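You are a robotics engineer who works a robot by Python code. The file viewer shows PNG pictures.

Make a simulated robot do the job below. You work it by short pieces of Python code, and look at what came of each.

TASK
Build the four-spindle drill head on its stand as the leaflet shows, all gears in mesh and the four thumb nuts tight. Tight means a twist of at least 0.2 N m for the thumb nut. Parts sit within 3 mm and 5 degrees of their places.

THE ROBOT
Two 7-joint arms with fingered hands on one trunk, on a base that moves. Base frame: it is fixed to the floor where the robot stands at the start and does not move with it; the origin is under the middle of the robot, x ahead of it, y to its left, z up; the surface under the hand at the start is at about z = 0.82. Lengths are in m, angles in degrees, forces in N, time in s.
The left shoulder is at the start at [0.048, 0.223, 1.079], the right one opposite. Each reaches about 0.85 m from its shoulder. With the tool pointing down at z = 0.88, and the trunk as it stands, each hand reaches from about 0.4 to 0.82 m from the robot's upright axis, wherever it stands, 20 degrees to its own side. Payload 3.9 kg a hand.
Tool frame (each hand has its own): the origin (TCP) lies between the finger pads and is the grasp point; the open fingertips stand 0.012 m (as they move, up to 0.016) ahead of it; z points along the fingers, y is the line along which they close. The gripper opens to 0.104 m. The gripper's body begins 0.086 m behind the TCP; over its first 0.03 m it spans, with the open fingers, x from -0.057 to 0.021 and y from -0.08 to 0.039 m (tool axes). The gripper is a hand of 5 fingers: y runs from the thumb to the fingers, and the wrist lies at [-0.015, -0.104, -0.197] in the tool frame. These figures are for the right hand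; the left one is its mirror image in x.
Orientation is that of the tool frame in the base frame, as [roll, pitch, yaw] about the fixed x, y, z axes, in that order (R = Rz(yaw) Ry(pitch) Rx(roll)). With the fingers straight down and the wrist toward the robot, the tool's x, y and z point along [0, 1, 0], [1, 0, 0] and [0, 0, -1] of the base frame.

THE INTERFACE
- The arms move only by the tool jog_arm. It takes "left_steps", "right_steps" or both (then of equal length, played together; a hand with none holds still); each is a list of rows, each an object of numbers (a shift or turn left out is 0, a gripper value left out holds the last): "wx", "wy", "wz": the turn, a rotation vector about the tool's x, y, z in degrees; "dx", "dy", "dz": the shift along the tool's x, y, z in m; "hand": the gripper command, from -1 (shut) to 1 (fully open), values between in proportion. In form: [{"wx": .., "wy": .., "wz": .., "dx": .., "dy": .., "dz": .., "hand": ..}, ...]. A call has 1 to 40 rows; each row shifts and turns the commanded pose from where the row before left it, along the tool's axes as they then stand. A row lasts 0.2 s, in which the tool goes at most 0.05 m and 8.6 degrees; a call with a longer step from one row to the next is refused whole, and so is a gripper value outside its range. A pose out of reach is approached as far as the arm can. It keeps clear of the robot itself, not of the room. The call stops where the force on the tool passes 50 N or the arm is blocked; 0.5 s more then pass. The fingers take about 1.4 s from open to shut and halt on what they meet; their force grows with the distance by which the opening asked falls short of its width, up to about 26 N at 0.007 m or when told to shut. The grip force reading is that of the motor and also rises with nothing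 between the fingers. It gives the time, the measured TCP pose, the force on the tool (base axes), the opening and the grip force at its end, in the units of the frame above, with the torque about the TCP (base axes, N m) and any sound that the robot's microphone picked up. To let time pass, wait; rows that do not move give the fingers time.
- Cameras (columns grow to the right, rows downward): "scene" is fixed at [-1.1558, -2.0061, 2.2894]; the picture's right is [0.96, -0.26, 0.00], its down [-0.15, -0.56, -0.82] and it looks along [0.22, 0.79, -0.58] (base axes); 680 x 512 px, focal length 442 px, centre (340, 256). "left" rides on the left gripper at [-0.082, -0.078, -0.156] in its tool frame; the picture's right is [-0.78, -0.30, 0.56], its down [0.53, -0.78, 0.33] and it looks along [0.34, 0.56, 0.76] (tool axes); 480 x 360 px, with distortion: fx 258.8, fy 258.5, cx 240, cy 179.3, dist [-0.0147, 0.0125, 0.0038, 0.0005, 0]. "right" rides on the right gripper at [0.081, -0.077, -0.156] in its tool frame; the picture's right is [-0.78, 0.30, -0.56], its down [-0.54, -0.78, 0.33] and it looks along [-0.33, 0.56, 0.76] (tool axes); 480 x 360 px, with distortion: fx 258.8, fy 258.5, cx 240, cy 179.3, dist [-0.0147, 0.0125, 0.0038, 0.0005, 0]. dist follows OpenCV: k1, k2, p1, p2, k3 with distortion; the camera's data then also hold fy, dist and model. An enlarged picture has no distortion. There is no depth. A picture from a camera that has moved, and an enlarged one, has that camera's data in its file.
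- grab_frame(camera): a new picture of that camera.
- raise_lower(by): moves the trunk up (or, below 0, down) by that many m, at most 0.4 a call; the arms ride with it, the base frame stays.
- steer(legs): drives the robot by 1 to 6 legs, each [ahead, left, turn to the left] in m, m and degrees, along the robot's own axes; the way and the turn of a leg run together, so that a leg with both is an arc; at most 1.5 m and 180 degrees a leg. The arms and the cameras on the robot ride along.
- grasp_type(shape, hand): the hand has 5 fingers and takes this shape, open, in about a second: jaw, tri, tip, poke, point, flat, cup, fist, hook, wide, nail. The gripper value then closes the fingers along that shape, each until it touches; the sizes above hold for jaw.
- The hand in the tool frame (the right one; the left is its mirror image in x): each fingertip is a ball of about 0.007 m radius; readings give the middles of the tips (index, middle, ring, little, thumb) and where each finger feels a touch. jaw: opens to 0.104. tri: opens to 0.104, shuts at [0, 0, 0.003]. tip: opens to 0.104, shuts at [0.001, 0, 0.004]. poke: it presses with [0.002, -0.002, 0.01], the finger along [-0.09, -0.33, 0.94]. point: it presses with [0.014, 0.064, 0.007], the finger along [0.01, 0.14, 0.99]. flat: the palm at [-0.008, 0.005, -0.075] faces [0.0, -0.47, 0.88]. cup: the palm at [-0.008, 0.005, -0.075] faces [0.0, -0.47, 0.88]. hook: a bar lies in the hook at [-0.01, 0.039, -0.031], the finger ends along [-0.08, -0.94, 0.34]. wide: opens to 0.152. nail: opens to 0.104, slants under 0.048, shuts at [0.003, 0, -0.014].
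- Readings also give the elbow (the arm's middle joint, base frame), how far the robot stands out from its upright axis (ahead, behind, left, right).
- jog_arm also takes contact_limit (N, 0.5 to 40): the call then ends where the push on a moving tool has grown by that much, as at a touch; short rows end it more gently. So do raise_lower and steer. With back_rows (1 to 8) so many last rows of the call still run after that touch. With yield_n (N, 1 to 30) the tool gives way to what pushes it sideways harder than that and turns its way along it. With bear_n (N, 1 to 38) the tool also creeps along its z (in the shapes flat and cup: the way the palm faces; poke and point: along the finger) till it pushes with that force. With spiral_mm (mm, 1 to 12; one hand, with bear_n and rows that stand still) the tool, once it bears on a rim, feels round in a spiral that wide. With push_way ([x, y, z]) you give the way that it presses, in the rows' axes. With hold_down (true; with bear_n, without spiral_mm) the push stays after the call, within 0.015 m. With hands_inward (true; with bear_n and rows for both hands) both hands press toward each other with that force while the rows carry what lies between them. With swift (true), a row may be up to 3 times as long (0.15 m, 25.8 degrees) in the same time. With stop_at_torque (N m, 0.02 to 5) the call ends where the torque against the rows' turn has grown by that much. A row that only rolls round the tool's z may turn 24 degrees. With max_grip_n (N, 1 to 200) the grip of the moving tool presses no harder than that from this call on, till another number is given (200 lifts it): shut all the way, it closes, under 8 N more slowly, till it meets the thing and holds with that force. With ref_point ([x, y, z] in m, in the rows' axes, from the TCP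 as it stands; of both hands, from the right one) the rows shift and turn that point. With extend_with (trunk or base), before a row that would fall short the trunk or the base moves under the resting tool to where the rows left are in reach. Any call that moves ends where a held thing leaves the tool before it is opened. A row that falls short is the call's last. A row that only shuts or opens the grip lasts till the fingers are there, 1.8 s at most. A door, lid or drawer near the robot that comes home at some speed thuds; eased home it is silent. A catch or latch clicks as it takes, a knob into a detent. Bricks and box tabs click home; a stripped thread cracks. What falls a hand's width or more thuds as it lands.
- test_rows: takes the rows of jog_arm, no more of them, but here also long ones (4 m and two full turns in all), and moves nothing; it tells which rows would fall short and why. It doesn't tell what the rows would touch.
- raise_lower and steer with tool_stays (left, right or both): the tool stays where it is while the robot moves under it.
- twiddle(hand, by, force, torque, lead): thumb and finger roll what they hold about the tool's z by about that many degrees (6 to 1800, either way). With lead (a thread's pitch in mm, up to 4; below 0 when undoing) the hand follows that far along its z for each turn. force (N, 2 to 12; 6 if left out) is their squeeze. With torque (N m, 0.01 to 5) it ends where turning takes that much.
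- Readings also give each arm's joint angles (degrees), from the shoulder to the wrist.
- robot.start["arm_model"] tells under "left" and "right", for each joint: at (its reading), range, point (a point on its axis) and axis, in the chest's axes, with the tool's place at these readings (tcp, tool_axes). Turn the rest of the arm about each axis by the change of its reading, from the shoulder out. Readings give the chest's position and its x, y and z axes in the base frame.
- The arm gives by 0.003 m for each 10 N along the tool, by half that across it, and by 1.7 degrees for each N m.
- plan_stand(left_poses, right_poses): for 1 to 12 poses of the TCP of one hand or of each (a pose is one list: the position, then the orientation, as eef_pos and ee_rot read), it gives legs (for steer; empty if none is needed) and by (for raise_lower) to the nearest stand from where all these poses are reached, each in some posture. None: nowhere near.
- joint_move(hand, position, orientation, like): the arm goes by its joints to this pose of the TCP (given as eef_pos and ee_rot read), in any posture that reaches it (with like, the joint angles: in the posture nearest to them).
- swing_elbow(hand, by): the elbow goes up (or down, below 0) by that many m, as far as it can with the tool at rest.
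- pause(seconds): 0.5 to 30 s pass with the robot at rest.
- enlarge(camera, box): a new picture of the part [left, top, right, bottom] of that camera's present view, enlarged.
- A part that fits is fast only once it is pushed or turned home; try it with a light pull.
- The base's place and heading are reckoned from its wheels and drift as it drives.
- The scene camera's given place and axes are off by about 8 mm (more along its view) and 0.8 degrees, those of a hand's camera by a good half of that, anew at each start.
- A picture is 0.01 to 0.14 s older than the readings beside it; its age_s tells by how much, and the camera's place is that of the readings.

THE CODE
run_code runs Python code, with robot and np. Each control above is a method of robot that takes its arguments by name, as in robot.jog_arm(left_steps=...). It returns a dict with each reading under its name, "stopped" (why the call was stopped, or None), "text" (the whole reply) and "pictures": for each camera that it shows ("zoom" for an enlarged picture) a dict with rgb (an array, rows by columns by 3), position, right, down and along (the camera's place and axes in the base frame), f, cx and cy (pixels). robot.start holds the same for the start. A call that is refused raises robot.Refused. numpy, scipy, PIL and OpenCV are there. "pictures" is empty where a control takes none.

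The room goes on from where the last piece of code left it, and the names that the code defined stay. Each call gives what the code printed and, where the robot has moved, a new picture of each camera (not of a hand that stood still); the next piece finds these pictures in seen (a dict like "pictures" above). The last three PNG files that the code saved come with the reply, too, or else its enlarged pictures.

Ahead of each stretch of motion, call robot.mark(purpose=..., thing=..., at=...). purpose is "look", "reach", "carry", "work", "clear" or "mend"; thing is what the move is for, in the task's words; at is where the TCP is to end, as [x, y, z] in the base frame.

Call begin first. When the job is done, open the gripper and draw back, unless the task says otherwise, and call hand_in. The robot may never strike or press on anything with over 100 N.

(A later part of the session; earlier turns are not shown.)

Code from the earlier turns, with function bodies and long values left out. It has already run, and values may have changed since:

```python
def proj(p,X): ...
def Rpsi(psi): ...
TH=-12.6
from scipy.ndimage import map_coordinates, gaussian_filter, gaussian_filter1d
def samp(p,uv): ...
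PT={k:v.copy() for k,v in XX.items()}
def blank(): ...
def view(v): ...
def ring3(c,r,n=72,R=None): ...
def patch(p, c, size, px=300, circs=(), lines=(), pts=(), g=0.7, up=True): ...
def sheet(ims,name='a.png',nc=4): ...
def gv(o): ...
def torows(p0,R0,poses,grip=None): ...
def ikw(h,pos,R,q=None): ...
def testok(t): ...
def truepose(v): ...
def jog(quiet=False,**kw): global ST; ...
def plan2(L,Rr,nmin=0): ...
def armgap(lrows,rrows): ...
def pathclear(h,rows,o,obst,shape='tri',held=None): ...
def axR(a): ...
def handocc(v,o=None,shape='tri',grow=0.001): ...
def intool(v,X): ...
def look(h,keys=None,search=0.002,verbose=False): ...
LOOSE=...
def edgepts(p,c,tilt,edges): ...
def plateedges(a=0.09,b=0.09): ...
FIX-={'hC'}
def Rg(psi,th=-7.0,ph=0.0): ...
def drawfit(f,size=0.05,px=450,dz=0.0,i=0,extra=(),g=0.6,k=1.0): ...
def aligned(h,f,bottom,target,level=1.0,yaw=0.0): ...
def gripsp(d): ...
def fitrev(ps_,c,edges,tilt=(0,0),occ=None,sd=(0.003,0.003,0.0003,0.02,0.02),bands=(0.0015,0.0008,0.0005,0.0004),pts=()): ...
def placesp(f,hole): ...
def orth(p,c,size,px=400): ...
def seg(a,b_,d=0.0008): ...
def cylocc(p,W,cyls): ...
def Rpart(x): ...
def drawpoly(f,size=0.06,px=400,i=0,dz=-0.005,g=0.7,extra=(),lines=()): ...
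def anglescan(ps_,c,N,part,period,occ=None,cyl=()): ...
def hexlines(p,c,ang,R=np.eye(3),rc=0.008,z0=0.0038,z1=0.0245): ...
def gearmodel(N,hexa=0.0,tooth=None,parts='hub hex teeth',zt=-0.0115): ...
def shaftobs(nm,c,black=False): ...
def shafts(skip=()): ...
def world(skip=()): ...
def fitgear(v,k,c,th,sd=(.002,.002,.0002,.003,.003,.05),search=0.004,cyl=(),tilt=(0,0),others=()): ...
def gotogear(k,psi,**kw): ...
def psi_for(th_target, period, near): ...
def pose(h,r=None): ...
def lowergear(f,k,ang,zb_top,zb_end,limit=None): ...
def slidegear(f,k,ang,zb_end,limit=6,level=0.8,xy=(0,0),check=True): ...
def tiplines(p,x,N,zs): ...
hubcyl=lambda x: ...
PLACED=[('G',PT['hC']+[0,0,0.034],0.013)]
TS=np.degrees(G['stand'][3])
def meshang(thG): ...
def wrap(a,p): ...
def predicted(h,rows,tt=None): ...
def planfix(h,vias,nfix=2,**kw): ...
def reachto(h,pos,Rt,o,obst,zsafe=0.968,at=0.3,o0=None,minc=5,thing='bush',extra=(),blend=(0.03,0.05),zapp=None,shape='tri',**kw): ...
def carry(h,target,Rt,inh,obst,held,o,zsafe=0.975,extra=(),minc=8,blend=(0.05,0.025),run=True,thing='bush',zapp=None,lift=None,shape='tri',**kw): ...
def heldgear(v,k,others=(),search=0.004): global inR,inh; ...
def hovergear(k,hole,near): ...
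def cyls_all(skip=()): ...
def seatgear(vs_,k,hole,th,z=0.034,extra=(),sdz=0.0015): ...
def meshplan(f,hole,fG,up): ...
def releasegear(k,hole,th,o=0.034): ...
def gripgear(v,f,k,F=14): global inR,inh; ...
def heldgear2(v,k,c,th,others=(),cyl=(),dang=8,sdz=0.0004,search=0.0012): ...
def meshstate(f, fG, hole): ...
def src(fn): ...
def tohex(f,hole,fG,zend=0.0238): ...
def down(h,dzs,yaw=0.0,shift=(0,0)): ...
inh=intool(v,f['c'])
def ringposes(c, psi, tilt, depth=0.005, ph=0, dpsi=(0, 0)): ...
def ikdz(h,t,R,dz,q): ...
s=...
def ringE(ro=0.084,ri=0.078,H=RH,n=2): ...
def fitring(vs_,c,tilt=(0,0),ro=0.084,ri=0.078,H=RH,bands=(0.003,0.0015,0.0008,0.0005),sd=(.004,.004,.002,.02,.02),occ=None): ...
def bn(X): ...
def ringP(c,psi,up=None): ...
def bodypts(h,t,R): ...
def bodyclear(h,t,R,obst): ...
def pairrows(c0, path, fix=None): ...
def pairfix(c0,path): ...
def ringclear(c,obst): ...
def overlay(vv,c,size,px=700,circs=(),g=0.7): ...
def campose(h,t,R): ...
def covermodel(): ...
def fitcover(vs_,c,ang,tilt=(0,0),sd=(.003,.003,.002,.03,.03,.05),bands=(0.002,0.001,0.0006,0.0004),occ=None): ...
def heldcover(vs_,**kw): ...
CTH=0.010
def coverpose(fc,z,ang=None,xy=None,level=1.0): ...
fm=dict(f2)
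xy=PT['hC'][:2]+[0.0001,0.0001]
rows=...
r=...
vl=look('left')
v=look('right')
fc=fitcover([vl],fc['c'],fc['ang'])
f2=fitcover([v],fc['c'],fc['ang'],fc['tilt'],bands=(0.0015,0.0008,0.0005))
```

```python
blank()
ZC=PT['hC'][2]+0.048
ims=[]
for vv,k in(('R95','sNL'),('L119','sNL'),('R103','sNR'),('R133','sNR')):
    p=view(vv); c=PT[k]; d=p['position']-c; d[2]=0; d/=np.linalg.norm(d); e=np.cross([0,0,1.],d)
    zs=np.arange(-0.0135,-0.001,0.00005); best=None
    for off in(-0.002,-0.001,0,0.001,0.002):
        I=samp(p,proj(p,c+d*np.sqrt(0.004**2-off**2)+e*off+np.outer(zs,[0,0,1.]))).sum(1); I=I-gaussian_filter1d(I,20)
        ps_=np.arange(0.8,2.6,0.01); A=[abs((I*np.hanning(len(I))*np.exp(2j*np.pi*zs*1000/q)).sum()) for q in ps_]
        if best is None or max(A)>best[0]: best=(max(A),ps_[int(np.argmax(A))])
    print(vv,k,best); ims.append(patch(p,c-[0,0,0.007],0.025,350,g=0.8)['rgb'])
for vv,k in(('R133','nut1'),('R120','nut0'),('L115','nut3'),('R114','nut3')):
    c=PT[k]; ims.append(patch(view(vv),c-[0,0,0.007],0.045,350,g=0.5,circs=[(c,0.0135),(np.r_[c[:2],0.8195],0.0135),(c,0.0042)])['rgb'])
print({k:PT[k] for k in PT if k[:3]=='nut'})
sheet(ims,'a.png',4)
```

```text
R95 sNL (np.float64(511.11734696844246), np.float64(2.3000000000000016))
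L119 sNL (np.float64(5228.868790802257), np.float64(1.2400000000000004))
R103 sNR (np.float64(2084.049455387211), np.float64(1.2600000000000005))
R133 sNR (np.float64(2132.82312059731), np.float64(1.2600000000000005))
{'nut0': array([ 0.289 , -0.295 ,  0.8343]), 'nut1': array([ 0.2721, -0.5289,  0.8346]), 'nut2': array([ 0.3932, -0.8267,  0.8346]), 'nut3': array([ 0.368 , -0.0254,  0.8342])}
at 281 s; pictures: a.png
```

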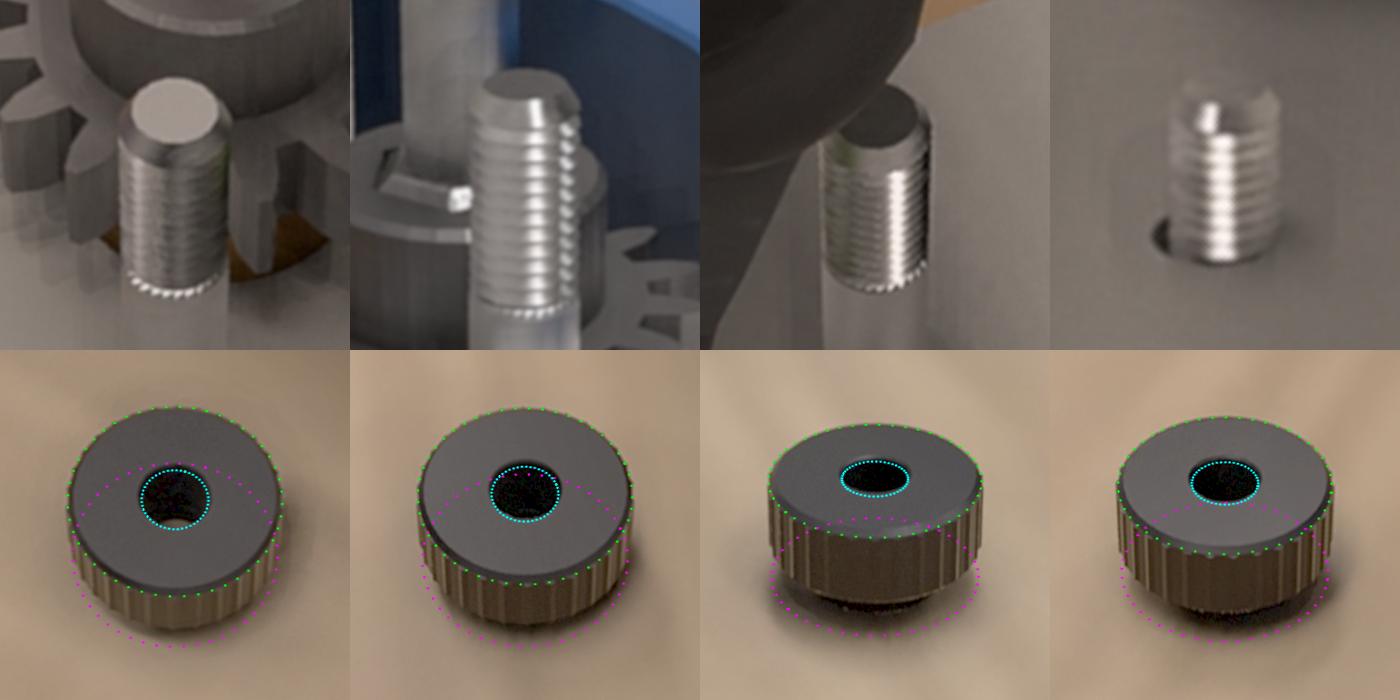

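```python
blank()
NH=0.015
COV=[('cover',np.r_[PT['hC'][:2],ZC],0.084),('boss',np.r_[PT['hC'][:2],ZC+0.0176],0.0178)]
PLACED+=COV
def ikrow(h,t,rels,q,tilt=0):
    o=[]
    for rel in rels:
        a=ikw(h,t,Rg(TH+rel,-tilt),q); o.append('%g:%.0f/%.0f'%(rel,a[1]*1000,a[2]))
    return ' '.join(o)
rels=range(-15,91,15)
for k in('nut1','nut2','nut0','sNR','sFR','sNL','sFL'):
    print('R',k,ikrow('right',PT[k]+[0,0,0.005*(k[0]=='s')],rels,[90,50,-100,110,90,-45,0]))
rels=range(-105,16,15)
for k in('nut3','nut0','sNR','sFR','sNL','sFL'):
    print('L',k,ikrow('left',PT[k]+[0,0,0.005*(k[0]=='s')],rels,[100,40,-100,100,90,-50,0]))
for z_,tl,rel in((0.95,12,-60),(0.95,12,-75),(0.95,12,-90),(0.93,12,-90)):
    t=np.r_[PT['nut3'][:2],z_]; R=Rg(TH+rel,-tl); p=campose('left',t,R)
    P=np.array([PT[k] for k in('sFL','sNL','sNR','sFR')]); print(z_,tl,rel,np.round(proj(p,P)).tolist(),ikw('left',t,R,[100,40,-100,100,90,-50,0])[1:])
```

```text
R nut1 -15:0/12 0:0/13 15:0/15 30:0/20 45:0/25 60:0/30 75:0/36 90:0/42
R nut2 -15:0/64 0:0/58 15:0/48 30:0/33 45:11/0 60:37/0 75:54/5 90:76/17
R nut0 -15:0/13 0:0/15 15:0/13 30:0/14 45:0/16 60:0/19 75:0/24 90:0/30
R sNR -15:0/21 0:0/19 15:0/18 30:0/20 45:0/24 60:0/29 75:0/35 90:0/41
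R sFR -15:0/29 0:0/36 15:0/38 30:0/40 45:0/44 60:0/50 75:0/46 90:0/38
R sNL -15:0/25 0:0/28 15:0/26 30:0/26 45:0/29 60:0/33 75:0/38 90:0/45
R sFL -15:0/28 0:0/34 15:0/40 30:0/45 45:0/48 60:0/47 75:0/45 90:0/41
L nut3 -105:0/37 -90:0/32 -75:0/26 -60:0/21 -45:0/15 -30:0/11 -15:0/7 0:0/5 15:0/4
L nut0 -105:0/37 -90:0/31 -75:0/26 -60:0/22 -45:0/19 -30:0/19 -15:0/20 0:0/16 15:0/13
L sNR -105:0/39 -90:0/42 -75:0/43 -60:0/38 -45:0/35 -30:0/34 -15:0/33 0:0/28 15:0/22
L sFR -105:0/30 -90:0/35 -75:0/38 -60:0/39 -45:0/39 -30:0/37 -15:0/33 0:0/29 15:0/24
L sNL -105:0/42 -90:0/40 -75:0/34 -60:0/29 -45:0/25 -30:0/23 -15:0/23 0:0/25 15:0/24
L sFL -105:0/35 -90:0/43 -75:0/49 -60:0/49 -45:0/44 -30:0/41 -15:0/38 0:0/32 15:0/27
0.95 12 -60 [[204.0, 78.0], [250.0, 53.0], [263.0, 13.0], [220.0, 41.0]] (np.float64(2.171411755340009e-16), np.float64(14.996566548886676))
0.95 12 -75 [[170.0, 113.0], [212.0, 83.0], [217.0, 51.0], [180.0, 80.0]] (np.float64(3.15221306411399e-16), np.float64(22.769111527004554))
0.95 12 -90 [[140.0, 149.0], [179.0, 115.0], [178.0, 88.0], [145.0, 120.0]] (np.float64(2.7412816647584014e-16), np.float64(30.29942851437481))
0.93 12 -90 [[129.0, 142.0], [169.0, 106.0], [169.0, 80.0], [135.0, 113.0]] (np.float64(2.934691949460421e-16), np.float64(30.901279792120803))
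at 281 s; pictures: a.png
```

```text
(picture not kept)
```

```python
blank()
tr,Rr_=pose('right'); tl_,Rl_=pose('left')
NOFF=np.array([0.0003,-0.0005,-0.001])
Rn=Rpsi(TH+58); gN=PT['nut1']-Rn@NOFF+[0,0,0.003]
hl=np.r_[PT['nut3'][:2],0.95]
Ld=dict(vias=[([tl_[0],tl_[1],1.0],None),([hl[0]+0.01,hl[1]-0.08,1.0],Rg(TH-62,-9)),(hl,Rg(TH-72,-12))],blend=[0.025,0.06])
Rd=dict(vias=[([gN[0],gN[1],0.88],Rn),(gN,None)],blend=0.03)
lr,rr=plan2(Ld,Rd); tt=robot.test_rows(left_steps=lr,right_steps=rr)
near=robot.test_rows(right_steps=[dict(dz=-0.0005)]); err=predicted('right',rr,tt).mean(0)-predicted('right',[dict(dz=-0.0005)],near).mean(0); print('drift',err)
Rd['vias']=[(np.array(p_)-err,R_) for p_,R_ in Rd['vias']]; lr,rr=plan2(Ld,Rd); tt=robot.test_rows(left_steps=lr,right_steps=rr); print(len(lr),testok(tt) or tt['text'])
WC=world(); pl=pathclear('left',lr,0.044,WC); pr=pathclear('right',rr,0.042,WC,'tip'); print(pl,pr,armgap(lr,rr))
assert testok(tt) and pl.min()>=2 and pr.min()>=3
robot.mark(purpose='reach',thing='thumb nut',at=list(map(float,gN)))
r=jog(left_steps=lr,right_steps=rr)
v=look('right',verbose=True); vl=look('left',verbose=True)
NE=[(0.0134,-0.0005,(-95,95)),('side',0.0138,-0.009,-0.002),(0.0138,-0.010,(120,240)),(0.0045,0,(0,355))]
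def fitnut(vs_,c,tilt=(0,0),sd=(.002,.002,.0004,.02,.02),bands=(0.0015,0.0008,0.0005,0.0004),o=None,E=None):
    return fitrev([view(x) for x in vs_],c,E or NE,tilt,[handocc(x,o=o,shape='tip',grow=0.0) for x in vs_],sd,bands)
f=fitnut([v],PT['nut1']); print(f['c'],np.degrees(f['tilt']),f['good'],intool(v,f['c']),r['right_fingertips'])
sheet([drawfit(f,0.07,700,-0.005),patch(view(vl),PT['hC']+[0,0,0.04],0.22,700,g=0.7)['rgb']],'a.png',2)
```

```text
drift [-0.     -0.0001  0.0004]
12 True
[  4   6  19  28  43  58  69  93 122 113 102  99] [97 92 83 73 63 51 39 27 16  9  7  7] [158 171 188 220 255 291 328 336 336 336 336 336]
t=284.2 stopped=None
 l pos=[0.367, -0.0266, 0.9435] rot=[167.8, -0.1, 5.5] F=[-0.5, -0.8, -0.9] M=[-0.01, -0.01, -0.01] open=0.0447 grip=0.0 q=[118, 88, -125, 123, 123, -44, -53]
 r pos=[0.2724, -0.5293, 0.8359] rot=[179.9, -0.1, 135.6] F=[0.0, -0.2, 0.5] M=[-0.01, 0.0, 0.01] open=0.0426 grip=0.0 q=[76, 74, -96, 114, 95, -38, -30]
  left joints allow a turn about the tool's z of: [170.0, -60.0]
  right joints allow a turn about the tool's z of: [160.0, -170.0]
R134 nut1(1.4,-0.8 r13.42 q0.6)X
R134 0 points rms 0.00 edges 140/184 dv [-0.6  0.7 -0.2  0.2  1.1  0.8]
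L135 nut2(-0.7,-3.2 r11.13 q0.5)X nut3(-0.7,-1.2 r13.48 q1.0) nut1(0.2,-2.7 r12.66 q0.9)X nut0(0.3,-1.8 r13.45 q0.8)
L135 2 points rms 0.18 edges 507/627 dv [ 0.6  1.3  0.3  1.2 -0.6 -2.6]
[ 0.2735 -0.5291  0.8341] [0.4877 1.4355] (104, 144) [0.0001 0.0009 0.001 ] [[-0.0001, 0.0278, 0.0032], [-0.0084, -0.0028, -0.0473], [-0.0251, -0.0064, -0.0546], [-0.0373, -0.0081, -0.0616], [0.0001, -0.0294, 0.0032]]
at 284 s; pictures: scene, right, left, a.png
```

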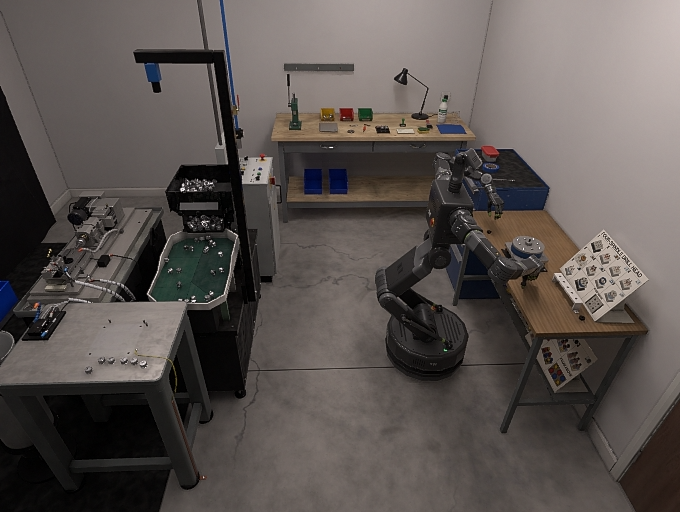

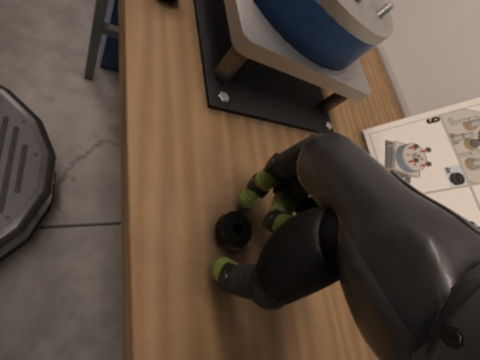

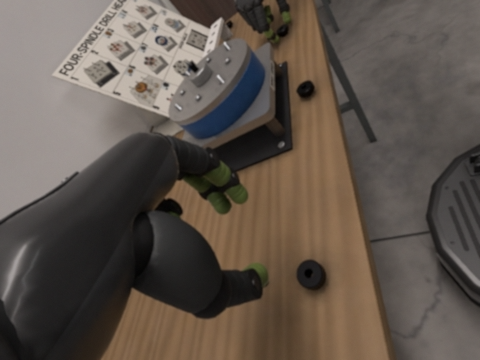

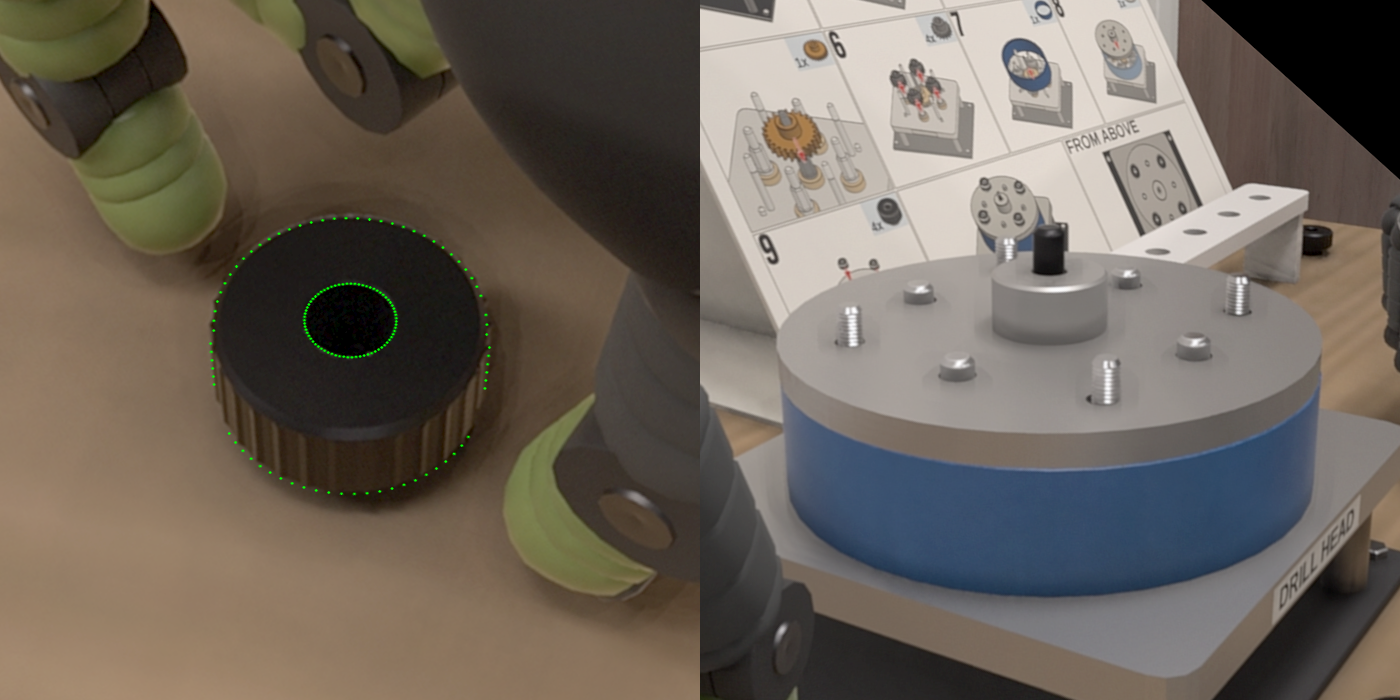

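```python
blank()
def edgeoffs(f):
    # mean outward residual (mm) per edge group
    p,P,e,nr,w=f['D'][0]; R=axR(f['tilt']); W=f['c']+P@R.T; r=((proj(p,W)-e)*nr).sum(1); px=np.linalg.norm(f['c']-p['position'])/p['f']; i=0; o=[]
    for E in f['edges']:
        n=len(edgepts(p,f['c'],f['tilt'],[E])[0]); ww=w[i:i+n]; o.append((round(float(np.median(r[i:i+n][ww>0.2])*px*1000),2) if (ww>0.2).any() else None,round(float(np.std(r[i:i+n][ww>0.2])*px*1000),2),int((ww>0.2).sum()),n)); i+=n
    return o
for vv,k in((v,'nut1'),('R133','nut1'),('R120','nut0'),(vl,'nut3')):
    E=[(0.0135,-0.0007,(-80,80)),('side',0.0135,-0.008,-0.002),(0.0135,-0.0098,(120,240)),(0.0044,0,(0,355)),(0.0128,0,(120,240))]
    q=fitnut([vv],PT[k] if vv!=v else f['c'],sd=(.002,.002,.0005,.002,.002),E=E); print(vv,q['c'],q['good'],edgeoffs(q))
q=fitnut([v],f['c'],sd=(.002,.002,.0005,.002,.002),E=E)
sheet([drawfit(q,0.04,900,-0.005,g=0.45)],'a.png',1)
```

```text
R134 [ 0.2735 -0.5291  0.834 ] (114, 162) [(0.09, 0.14, 31, 32), (-0.21, 0.21, 12, 12), (-0.09, 0.08, 24, 24), (0.01, 0.09, 71, 71), (0.26, 0.15, 24, 24)]
R133 [ 0.2724 -0.5288  0.8347] (151, 161) [(0.07, 0.05, 32, 32), (0.03, 0.27, 12, 12), (-0.16, 0.21, 23, 24), (-0.15, 0.11, 70, 71), (0.04, 0.02, 24, 24)]
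R120 [ 0.2893 -0.2946  0.8345] (143, 161) [(0.07, 0.05, 32, 32), (-0.28, 0.27, 12, 12), (-0.19, 0.2, 22, 24), (-0.11, 0.08, 71, 71), (0.08, 0.03, 24, 24)]
L135 [ 0.3681 -0.0256  0.8344] (133, 160) [(-0.01, 0.05, 32, 32), (-0.03, 0.24, 11, 12), (-0.16, 0.18, 22, 24), (-0.18, 0.11, 71, 71), (0.1, 0.05, 24, 24)]
at 284 s; pictures: a.png
```

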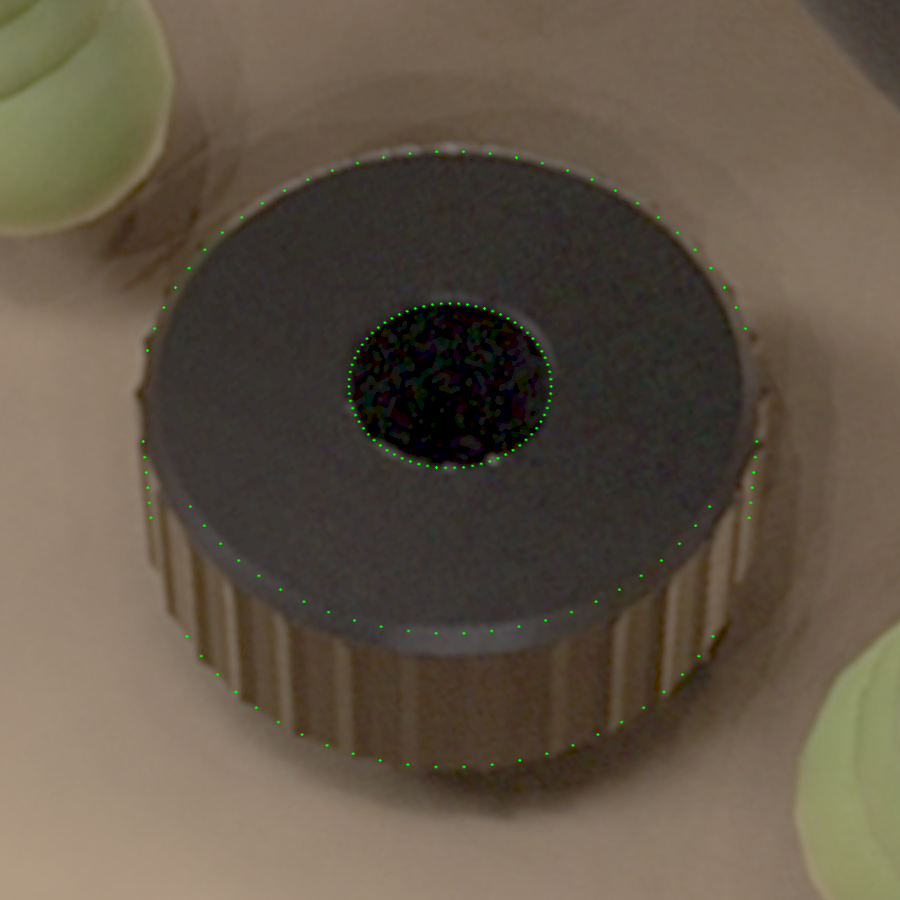

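```python
blank()
NE=[(0.0134,-0.0007,(-80,80)),('side',0.0136,-0.008,-0.002),(0.0136,-0.0098,(120,240)),(0.0045,0,(0,355)),(0.0127,0,(120,240))]
NOFF=np.array([0.0003,0.0003,-0.001])
def gripnut(h,v,k,F=10):
    global inh,inAx
    f=fitnut([v],PT[k],sd=(.003,.003,.0006,.003,.003),bands=(0.003,0.0015,0.0008,0.0005)); e=intool(v,f['c'])-NOFF; print(k,f['c'],f['good'],'move',e)
    assert f['good'][0]>0.6*f['good'][1] and np.abs(e).max()<0.007
    rows=[dict(dx=float(e[0]*0.8),dy=float(e[1]*0.8),dz=float(e[2]*0.5),hand=gv(0.034)),dict(dx=float(e[0]*0.2),dy=float(e[1]*0.2),dz=float(e[2]*0.5)),dict(hand=-1)]
    r=jog(**{h+'_steps':rows},max_grip_n=F); print(np.array(r[h+'_fingertips'])[[0,4]])
    FIX.discard(k); LOOSE.pop(k,None)
    v=look(h); f=fitnut([v],f['c'],sd=(.002,.002,.0004,.02,.02),o=0.024); t,R=truepose(v); inh=intool(v,f['c']); inAx=R.T@f['ax']
    print('held',f['c'],np.round(np.degrees(f['tilt']),1),f['good'],'in hand',inh); return v,f
v,f=gripnut('right',v,'nut1')
sheet([drawfit(f,0.07,700,-0.005)],'a.png',1)
```

```text
nut1 [ 0.2735 -0.5291  0.8339] (128, 163) move [-0.0002  0.0006  0.0022]
t=286.2 stopped=None
 r pos=[0.272, -0.5298, 0.8348] rot=[179.9, -0.1, 135.6] F=[-0.4, 0.0, 0.6] M=[0.03, -0.04, -0.04] open=0.0236 grip=9.5 q=[76, 74, -96, 114, 95, -38, -30]
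  right_touch: [[-0.0001, 0.0123, 0.004], None, None, None, [0.0009, -0.0138, 0.0031]]
  right joints allow a turn about the tool's z of: [160.0, -170.0]
[[ 0.0014  0.0175  0.0041]
 [ 0.0003 -0.0204  0.0034]]
R136 0 points rms 0.00 edges 133/170 dv [-0.2  0.5 -0.7 -0.1  1.2  0.5]
held [ 0.2727 -0.5296  0.8339] [0.8 0.4] (123, 150) in hand [ 0.0001 -0.     -0.0008]
at 286 s; pictures: scene, right, a.png
```

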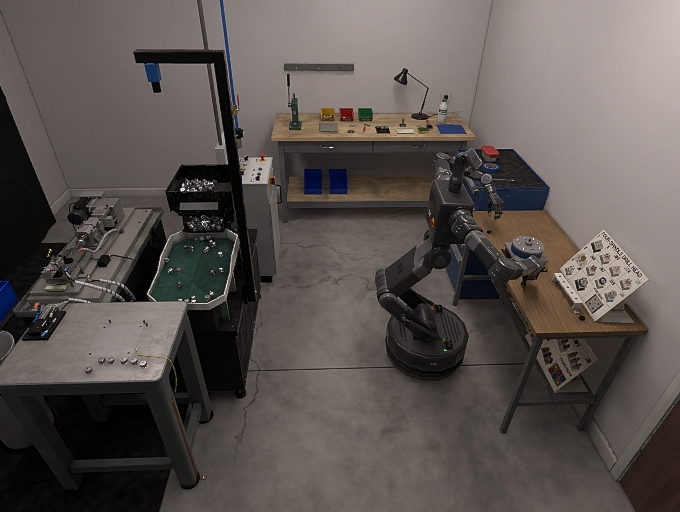

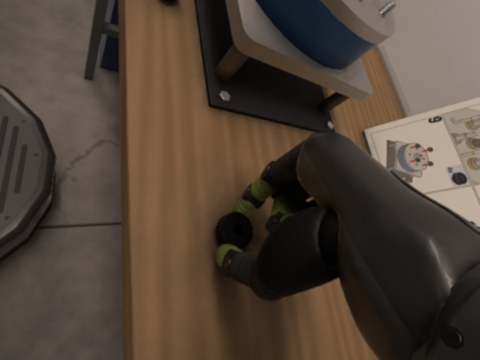

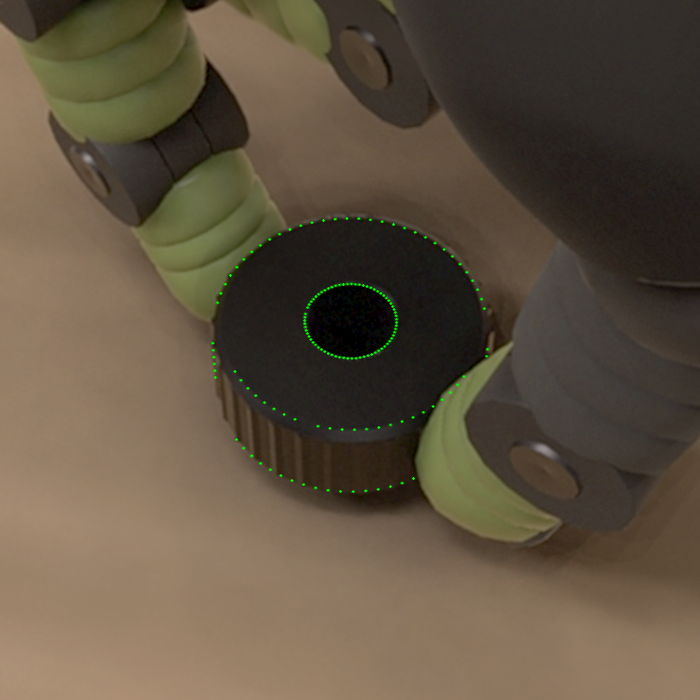

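```python
blank()
NUTS={}
def landmarks(p):
    W=[];T=[];w=[]
    a,b_=plateedges(0.09207,0.09207); far=((a-p['position'])*np.cross(b_,[0,0,1.])).sum(1)>0; W.append(a);T.append(b_);w.append(np.where(far,1,0.5))
    def add(c,E,ww):
        P,Tt,_=edgepts(p,c,(0,0),E); W.append(P+c);T.append(Tt);w.append(np.full(len(P),ww))
    for k in('sFL','sNL','sNR','sFR'):
        if k not in NUTS: add(PT[k],[(0.003,0,(0,355)),('side',0.004,-0.010,-0.003)],0.6)
    cc=np.r_[PT['hC'][:2],ZC+0.0001]
    add(cc,[(0.0838,0,(0,355)),(0.0838,0,(2.5,357.5))],0.7); add(cc+[0,0,0.0176],[('side',0.0177,-0.016,-0.003)],0.5)
    W,T,w=np.vstack(W),np.vstack(T),np.concatenate(w); ok=(W-p['position'])@p['along']>0.03
    cyl=[(cc-[0,0,0.0003],0.0835,0.048),(cc+[0,0,0.0176],0.0172,0.0176),(cc+[0,0,0.0305],0.0055,0.013)]+[(c,0.0145,0.016) for c in list(NUTS.values())+list(HELD)]
    ok&=~cylocc(p,W,cyl); W,T,w=W[ok],T[ok],w[ok]
    if len(W)==0: return W,T,w
    u=proj(p,W); h_,w_=p['rgb'].shape[:2]; ok=(u[:,0]>12)&(u[:,0]<w_-12)&(u[:,1]>12)&(u[:,1]<h_-12)
    return W[ok],T[ok],w[ok]
HELD=[]
def heldnut(h,v,others=()):
    t,R=truepose(v); ax=R@inAx
    f=fitnut([v]+list(others),t+R@inh,tilt=(-ax[1],ax[0]),sd=(.002,.002,.0005,.03,.03),o=0.024); print('nut',f['c'],'tilt',np.round(np.degrees(f['tilt']),1),f['good'],'in hand',intool(v,f['c']),'was',inh); return f
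def hovernut(h,stud,rel,**kw):
    global HELD
    tg=PT[stud]+[0,0,NH+0.006]
    r=carry(h,tg,TH+rel,inh,world(),(0.0137,0.016),0.024,zsafe=0.982,minc=4,blend=(0.09,0.015),thing='thumb nut',shape='tip',**kw)
    HELD=[tg]; v=look(h); vo=look('left' if h=='right' else 'right'); f=heldnut(h,v); print('bottom - stud',f['c']-NH*f['ax']-PT[stud]); return v,vo,f
print(axR((0.01,0))[:,2])
v,vl,f=hovernut('right','sNR',58)
f2=fitnut([vl],f['c'],f['tilt'],sd=(.001,.001,.001,.03,.03)); print('left view',f2['c']-NH*f2['ax']-PT['sNR'],np.degrees(f2['tilt']),f2['good'])
sheet([drawfit(f,0.08,700,-0.015,extra=[(PT['sNR'],0.003),(PT['sNR']-[0,0,0.012],0.004)]),drawfit(f2,0.08,700,-0.015,extra=[(PT['sNR'],0.003),(PT['sNR']-[0,0,0.012],0.004)])],'a.png',2)
```

```text
[ 0.   -0.01  1.  ]
drift [-0.2  0.4 -1. ]
11 True arm gap 273 clear [ 89  89  91 101 105  82  55  35  22  11   4]
t=289.5 stopped=None
 r pos=[0.3561, -0.3631, 0.965] rot=[-179.9, 0.1, 135.4] F=[0.3, 0.4, -1.0] M=[0.0, 0.03, 0.02] open=0.0238 grip=10.0 q=[92, 47, -90, 116, 83, -54, 10]
  right_touch: [[-0.0008, 0.0119, 0.0041], None, None, None, [0.001, -0.0141, 0.0026]]
  right joints allow a turn about the tool's z of: [150.0, -180.0]
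R137 1 points rms 0.10 edges 210/215 dv [-0.3  0.6 -0.3  0.5  0.6  0.1]
L138 2 points rms 0.24 edges 481/509 dv [ 1.4  0.2  0.2  0.5 -0.2 -2.1]
nut [ 0.3554 -0.3633  0.9648] tilt [0.4 0.2] (121, 152) in hand [ 0.      0.     -0.0008] was [ 0.0001 -0.     -0.0008]
bottom - stud [-0.0003  0.0007  0.0063]
left view [0.0001 0.0008 0.0061] [0.8959 0.7611] (73, 140)
at 290 s; pictures: scene, right, a.png
```

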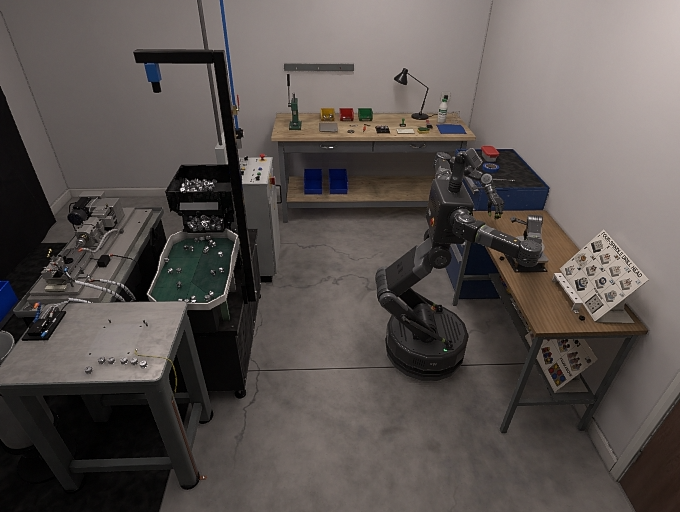

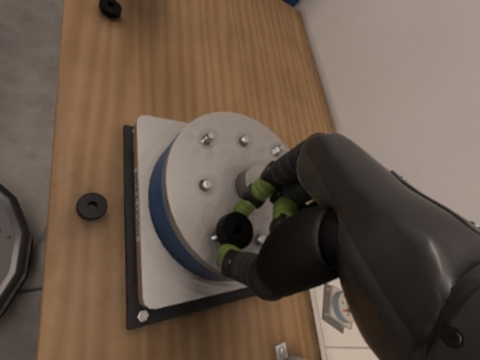

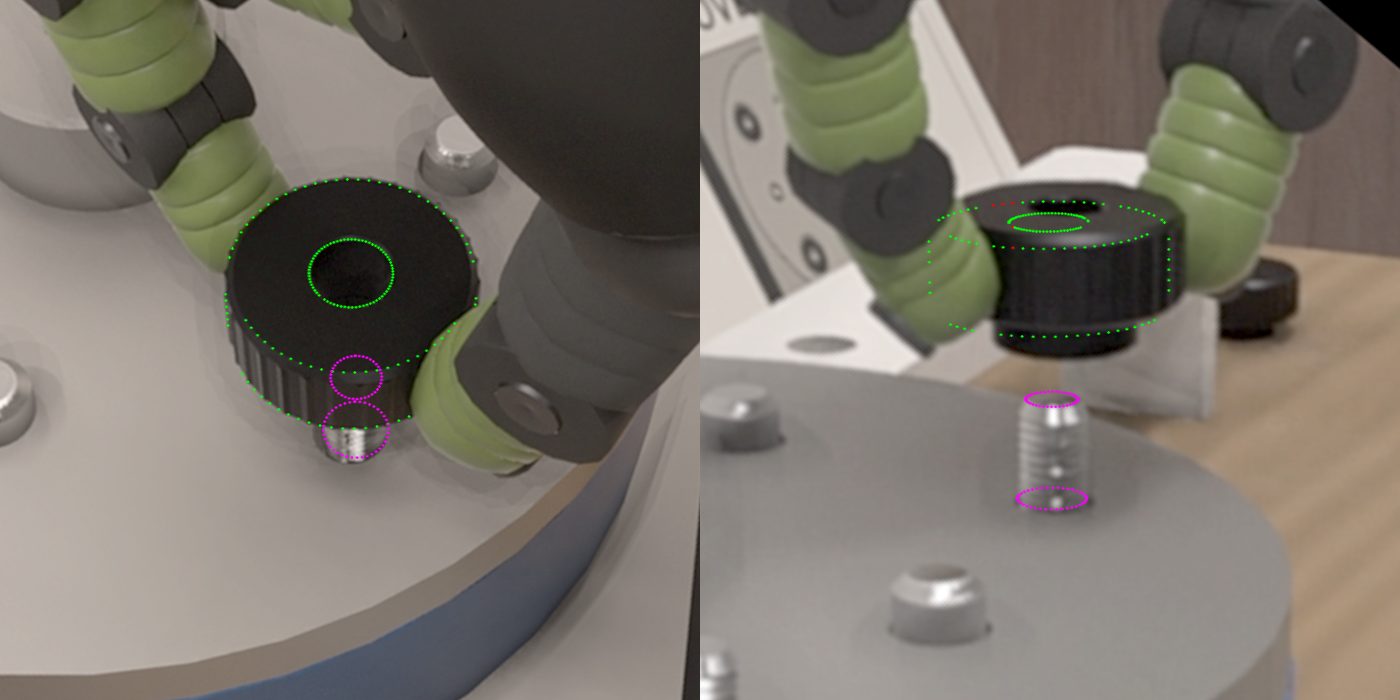

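```python
blank()
def occboth(x,vv,o=0.024,shape='tip'):
    # the working hand (seen in view vv) as an occluder for any view
    return handocc(vv,o=o,shape=shape,grow=0.0)
def nutballs(c):
    P=np.vstack([ring3(c-[0,0,0.005],0.0085,12),c[None]-[0,0,0.005],ring3(c-[0,0,0.012],0.005,8)]); return P,np.r_[np.full(13,0.0056),np.full(8,0.0035)]
def twoview(v,vo,c,tilt=(0,0),stud=None,o=0.024):
    oc=occboth(v,v,o); d=c-view(v)['position']; d/=np.linalg.norm(d); out=[]
    E=NE+[(0.008,-0.0148,(125,235))]
    for s_ in(-0.003,-0.0015,0,0.0015):
        out.append(fitrev([view(v),view(vo)],c+d*s_,E,tilt,[oc,oc],(.003,.003,.003,.02,.02),(0.001,0.0007,0.0005,0.0004)))
    f=max(out,key=lambda f:f['good'][0]); print('nut',f['c'],np.round(np.degrees(f['tilt']),1),[q['good'] for q in out],'in hand',intool(v,f['c']))
    if stud is None: return f
    nb=nutballs(f['c']); oc2=(np.vstack([oc[0],nb[0]]),np.r_[oc[1],nb[1]])
    s=fitrev([view(v),view(vo)],PT[stud],[('side',0.004,-0.011,-0.0025),('side',0.004,-0.0105,-0.002),(0.003,0,(-80,80))],(0,0),[oc2,oc2],(.001,.001,.0003,.001,.001),(0.0008,0.0005,0.0004))
    print('stud',s['c']-PT[stud],s['good'],' nut bottom - stud',f['c']-NH*f['ax']-s['c']); return f,s
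f,s=twoview(v,vl,f['c'],stud='sNR')
sheet([drawfit(f,0.05,500,-0.012,0,g=0.5),drawfit(f,0.05,500,-0.012,1,g=0.5),drawfit(s,0.03,500,-0.005,0),drawfit(s,0.03,500,-0.005,1)],'a.png',4)
```

```text
nut [ 0.3543 -0.3634  0.9665] [-0.5  0.7] [(222, 336), (226, 337), (185, 320), (199, 304)] in hand [ 0.0008 -0.0008 -0.0025]
Traceback (most recent call last):
  File "code171", line 17, in <module>
    f,s=twoview(v,vl,f['c'],stud='sNR')
        ~~~~~~~^^^^^^^^^^^^^^^^^^^^^^^^
  File "code171", line 15, in twoview
    s=fitrev([view(v),view(vo)],PT[stud],[('side',0.004,-0.011,-0.0025),('side',0.004,-0.0105,-0.002),(0.003,0,(-80,80))],(0,0),[oc2,oc2],(.001,.001,.0003,.001,.001),(0.0008,0.0005,0.0004))
  File "code84", line 10, in fitrev
    e,nr,w=findedges(p,W,T@R.T,pol,max(bd/px,2)); w*=~occl(p,W,oc); D.append((p,P,e,nr,w))
                                                      ~~~~^^^^^^^^
  File "code35", line 8, in occl
    return ((dist<Rr[:,None])&(s_<L[None]+Rr[:,None]*0.3)).any(0)
             ^^^^^^^^^^^^^^^
ValueError: operands could not be broadcast together with shapes (153,64) (151,1)
at 290 s; pictures: a.png
```

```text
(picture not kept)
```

```python
blank()
def nutballs(c):
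    A=np.vstack([ring3(c-[0,0,0.005],0.0085,12),c[None]-[0,0,0.005]]); B=ring3(c-[0,0,0.012],0.005,8); return np.vstack([A,B]),np.r_[np.full(len(A),0.0056),np.full(len(B),0.0035)]
f=heldnut('right',v)
f,s=twoview(v,vl,f['c'],stud='sNR')
sheet([drawfit(f,0.05,500,-0.012,0,g=0.5),drawfit(f,0.05,500,-0.012,1,g=0.5),drawfit(s,0.03,500,-0.005,0),drawfit(s,0.03,500,-0.005,1)],'a.png',4)
```

```text
nut [ 0.3554 -0.3633  0.9648] tilt [0.4 0.2] (121, 152) in hand [ 0.      0.     -0.0008] was [ 0.0001 -0.     -0.0008]
nut [ 0.3543 -0.3634  0.9665] [-0.5  0.7] [(222, 336), (226, 337), (185, 320), (199, 304)] in hand [ 0.0008 -0.0008 -0.0025]
stud [-0.0002  0.     -0.0002] (80, 81)  nut bottom - stud [-0.0013  0.0004  0.0082]
at 290 s; pictures: a.png
```

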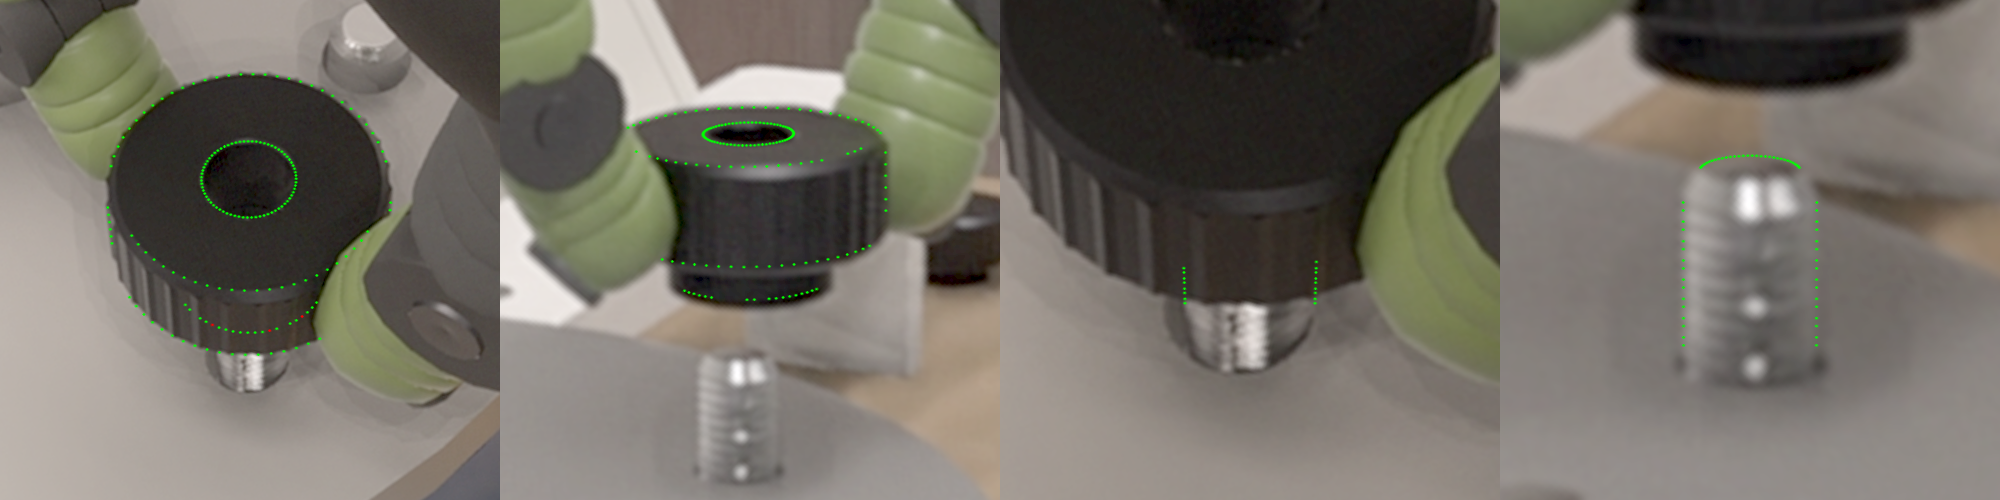

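```python
blank()
NH=0.0153; inh=intool(v,f['c']); inAx=truepose(v)[1].T@f['ax']
def nutrows(h,f,sc,zs,level=0.7): return torows(*pose(h),[aligned(h,f,-NH,sc+[0,0,z_],level=level) for z_ in zs])
r=jog(right_steps=nutrows('right',f,s['c'],(0.005,0.002,0.0005,-0.001,-0.002,-0.003,-0.004)),contact_limit=2.5)
v=look('right'); vl=look('left'); t,R=truepose(v); HELD=[t+R@inh]
f=twoview(v,vl,t+R@inh,f['tilt']); print('bottom - stud',f['c']-NH*f['ax']-s['c'])
sheet([drawfit(f,0.06,700,-0.012,0,g=0.5),drawfit(f,0.06,700,-0.012,1,g=0.5)],'a.png',2)
```

```text
t=291.3 stopped=None
 r pos=[0.3574, -0.3653, 0.9536] rot=[179.4, 0.3, 135.6] F=[-0.1, 0.4, -0.3] M=[-0.03, 0.01, 0.02] open=0.0238 grip=9.6 q=[90, 47, -90, 116, 82, -52, 10]
  right_touch: [[-0.0004, 0.012, 0.0043], None, None, None, [0.0013, -0.0132, 0.0029]]
  right joints allow a turn about the tool's z of: [150.0, -180.0]
R139 1 points rms 0.26 edges 211/214 dv [-0.6  0.9  0.3 -0.6  0.3  2.2]
L140 2 points rms 0.19 edges 455/504 dv [ 1.5  0.1  0.2  0.4 -0.2 -2.3]
nut [ 0.3564 -0.364   0.9554] [0.5 1.4] [(176, 321), (240, 340), (242, 343), (186, 320)] in hand [ 0.0008 -0.0008 -0.0026]
bottom - stud [ 0.0006  0.0001 -0.0032]
at 291 s; pictures: scene, right, a.png
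```

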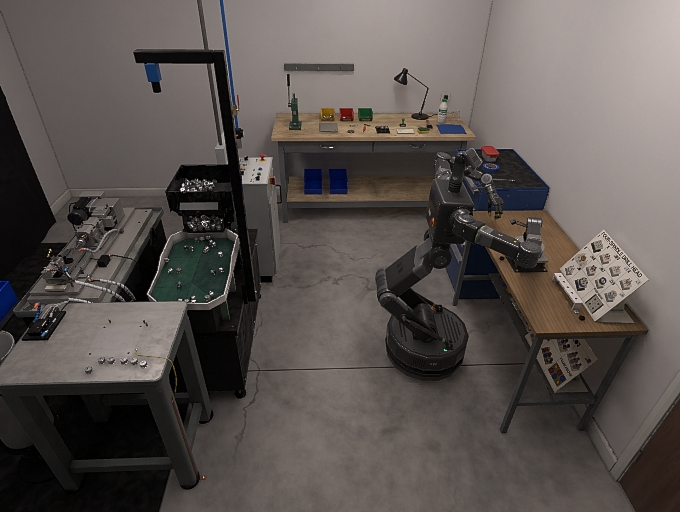

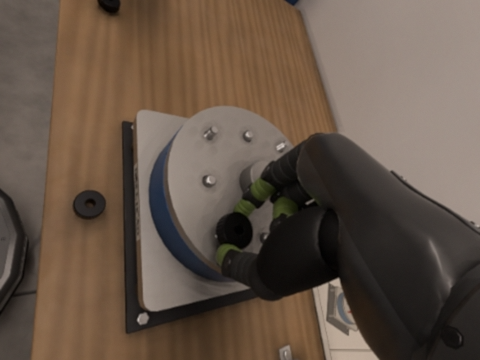

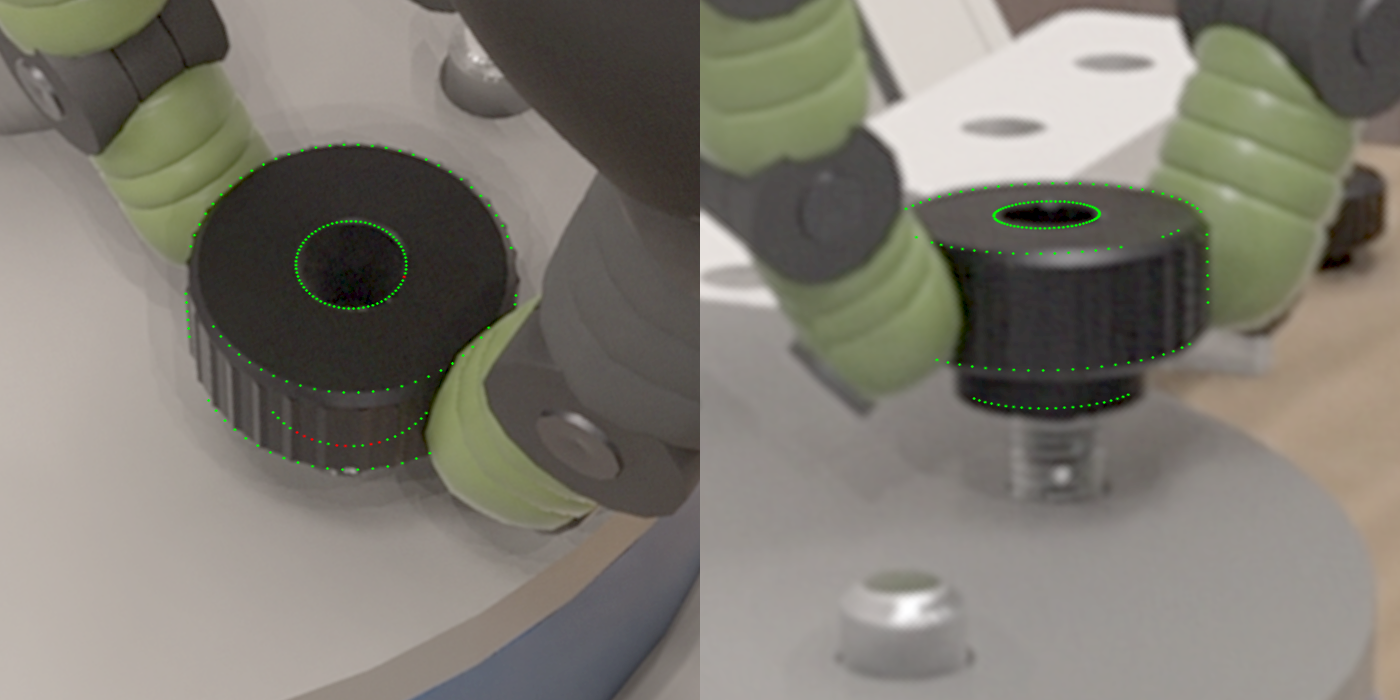

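```python
blank()
r=jog(right_steps=nutrows('right',f,s['c'],(-0.004,-0.005,-0.006,-0.007,-0.008,-0.009),level=0.5),contact_limit=2.5)
v=look('right'); vl=look('left'); t,R=truepose(v); HELD=[t+R@inh]
f=twoview(v,vl,t+R@inh,f['tilt']); print('bottom - stud',f['c']-NH*f['ax']-s['c'])
sheet([drawfit(f,0.06,700,-0.012,0,g=0.5),drawfit(f,0.06,700,-0.012,1,g=0.5)],'a.png',2)
```

```text
t=292.8 stopped=stopped in row 5 (right hand): the force on the tool changed by as much as was asked; the commanded pose now lies on the row's line, as far along as the tool got
 r pos=[0.3584, -0.3649, 0.9507] rot=[179.3, 0.8, 135.5] F=[1.2, 0.0, -0.9] M=[-0.02, 0.02, -0.01] open=0.0238 grip=10.2 q=[90, 47, -90, 117, 80, -52, 11]
  right_touch: [[0.0, 0.0125, 0.0043], None, None, None, [0.0009, -0.013, 0.0028]]
  right joints allow a turn about the tool's z of: [150.0, -180.0]
  stopped in row 5 (right hand): the force on the tool changed by as much as was asked; the commanded pose now lies on the row's line, as far along as the tool got
R141 1 points rms 0.14 edges 211/213 dv [-1.7  1.4 -0.7  0.2  0.9  1. ]
L142 2 points rms 0.20 edges 405/435 dv [ 1.5  0.2  0.1  0.4 -0.2 -2.2]
nut [ 0.3557 -0.3639  0.9524] [-0.1  1.2] [(178, 311), (180, 303), (242, 334), (224, 331)] in hand [ 0.0005 -0.0006 -0.0025]
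bottom - stud [-0.0001  0.0001 -0.0062]
at 293 s; pictures: scene, right, a.png
```

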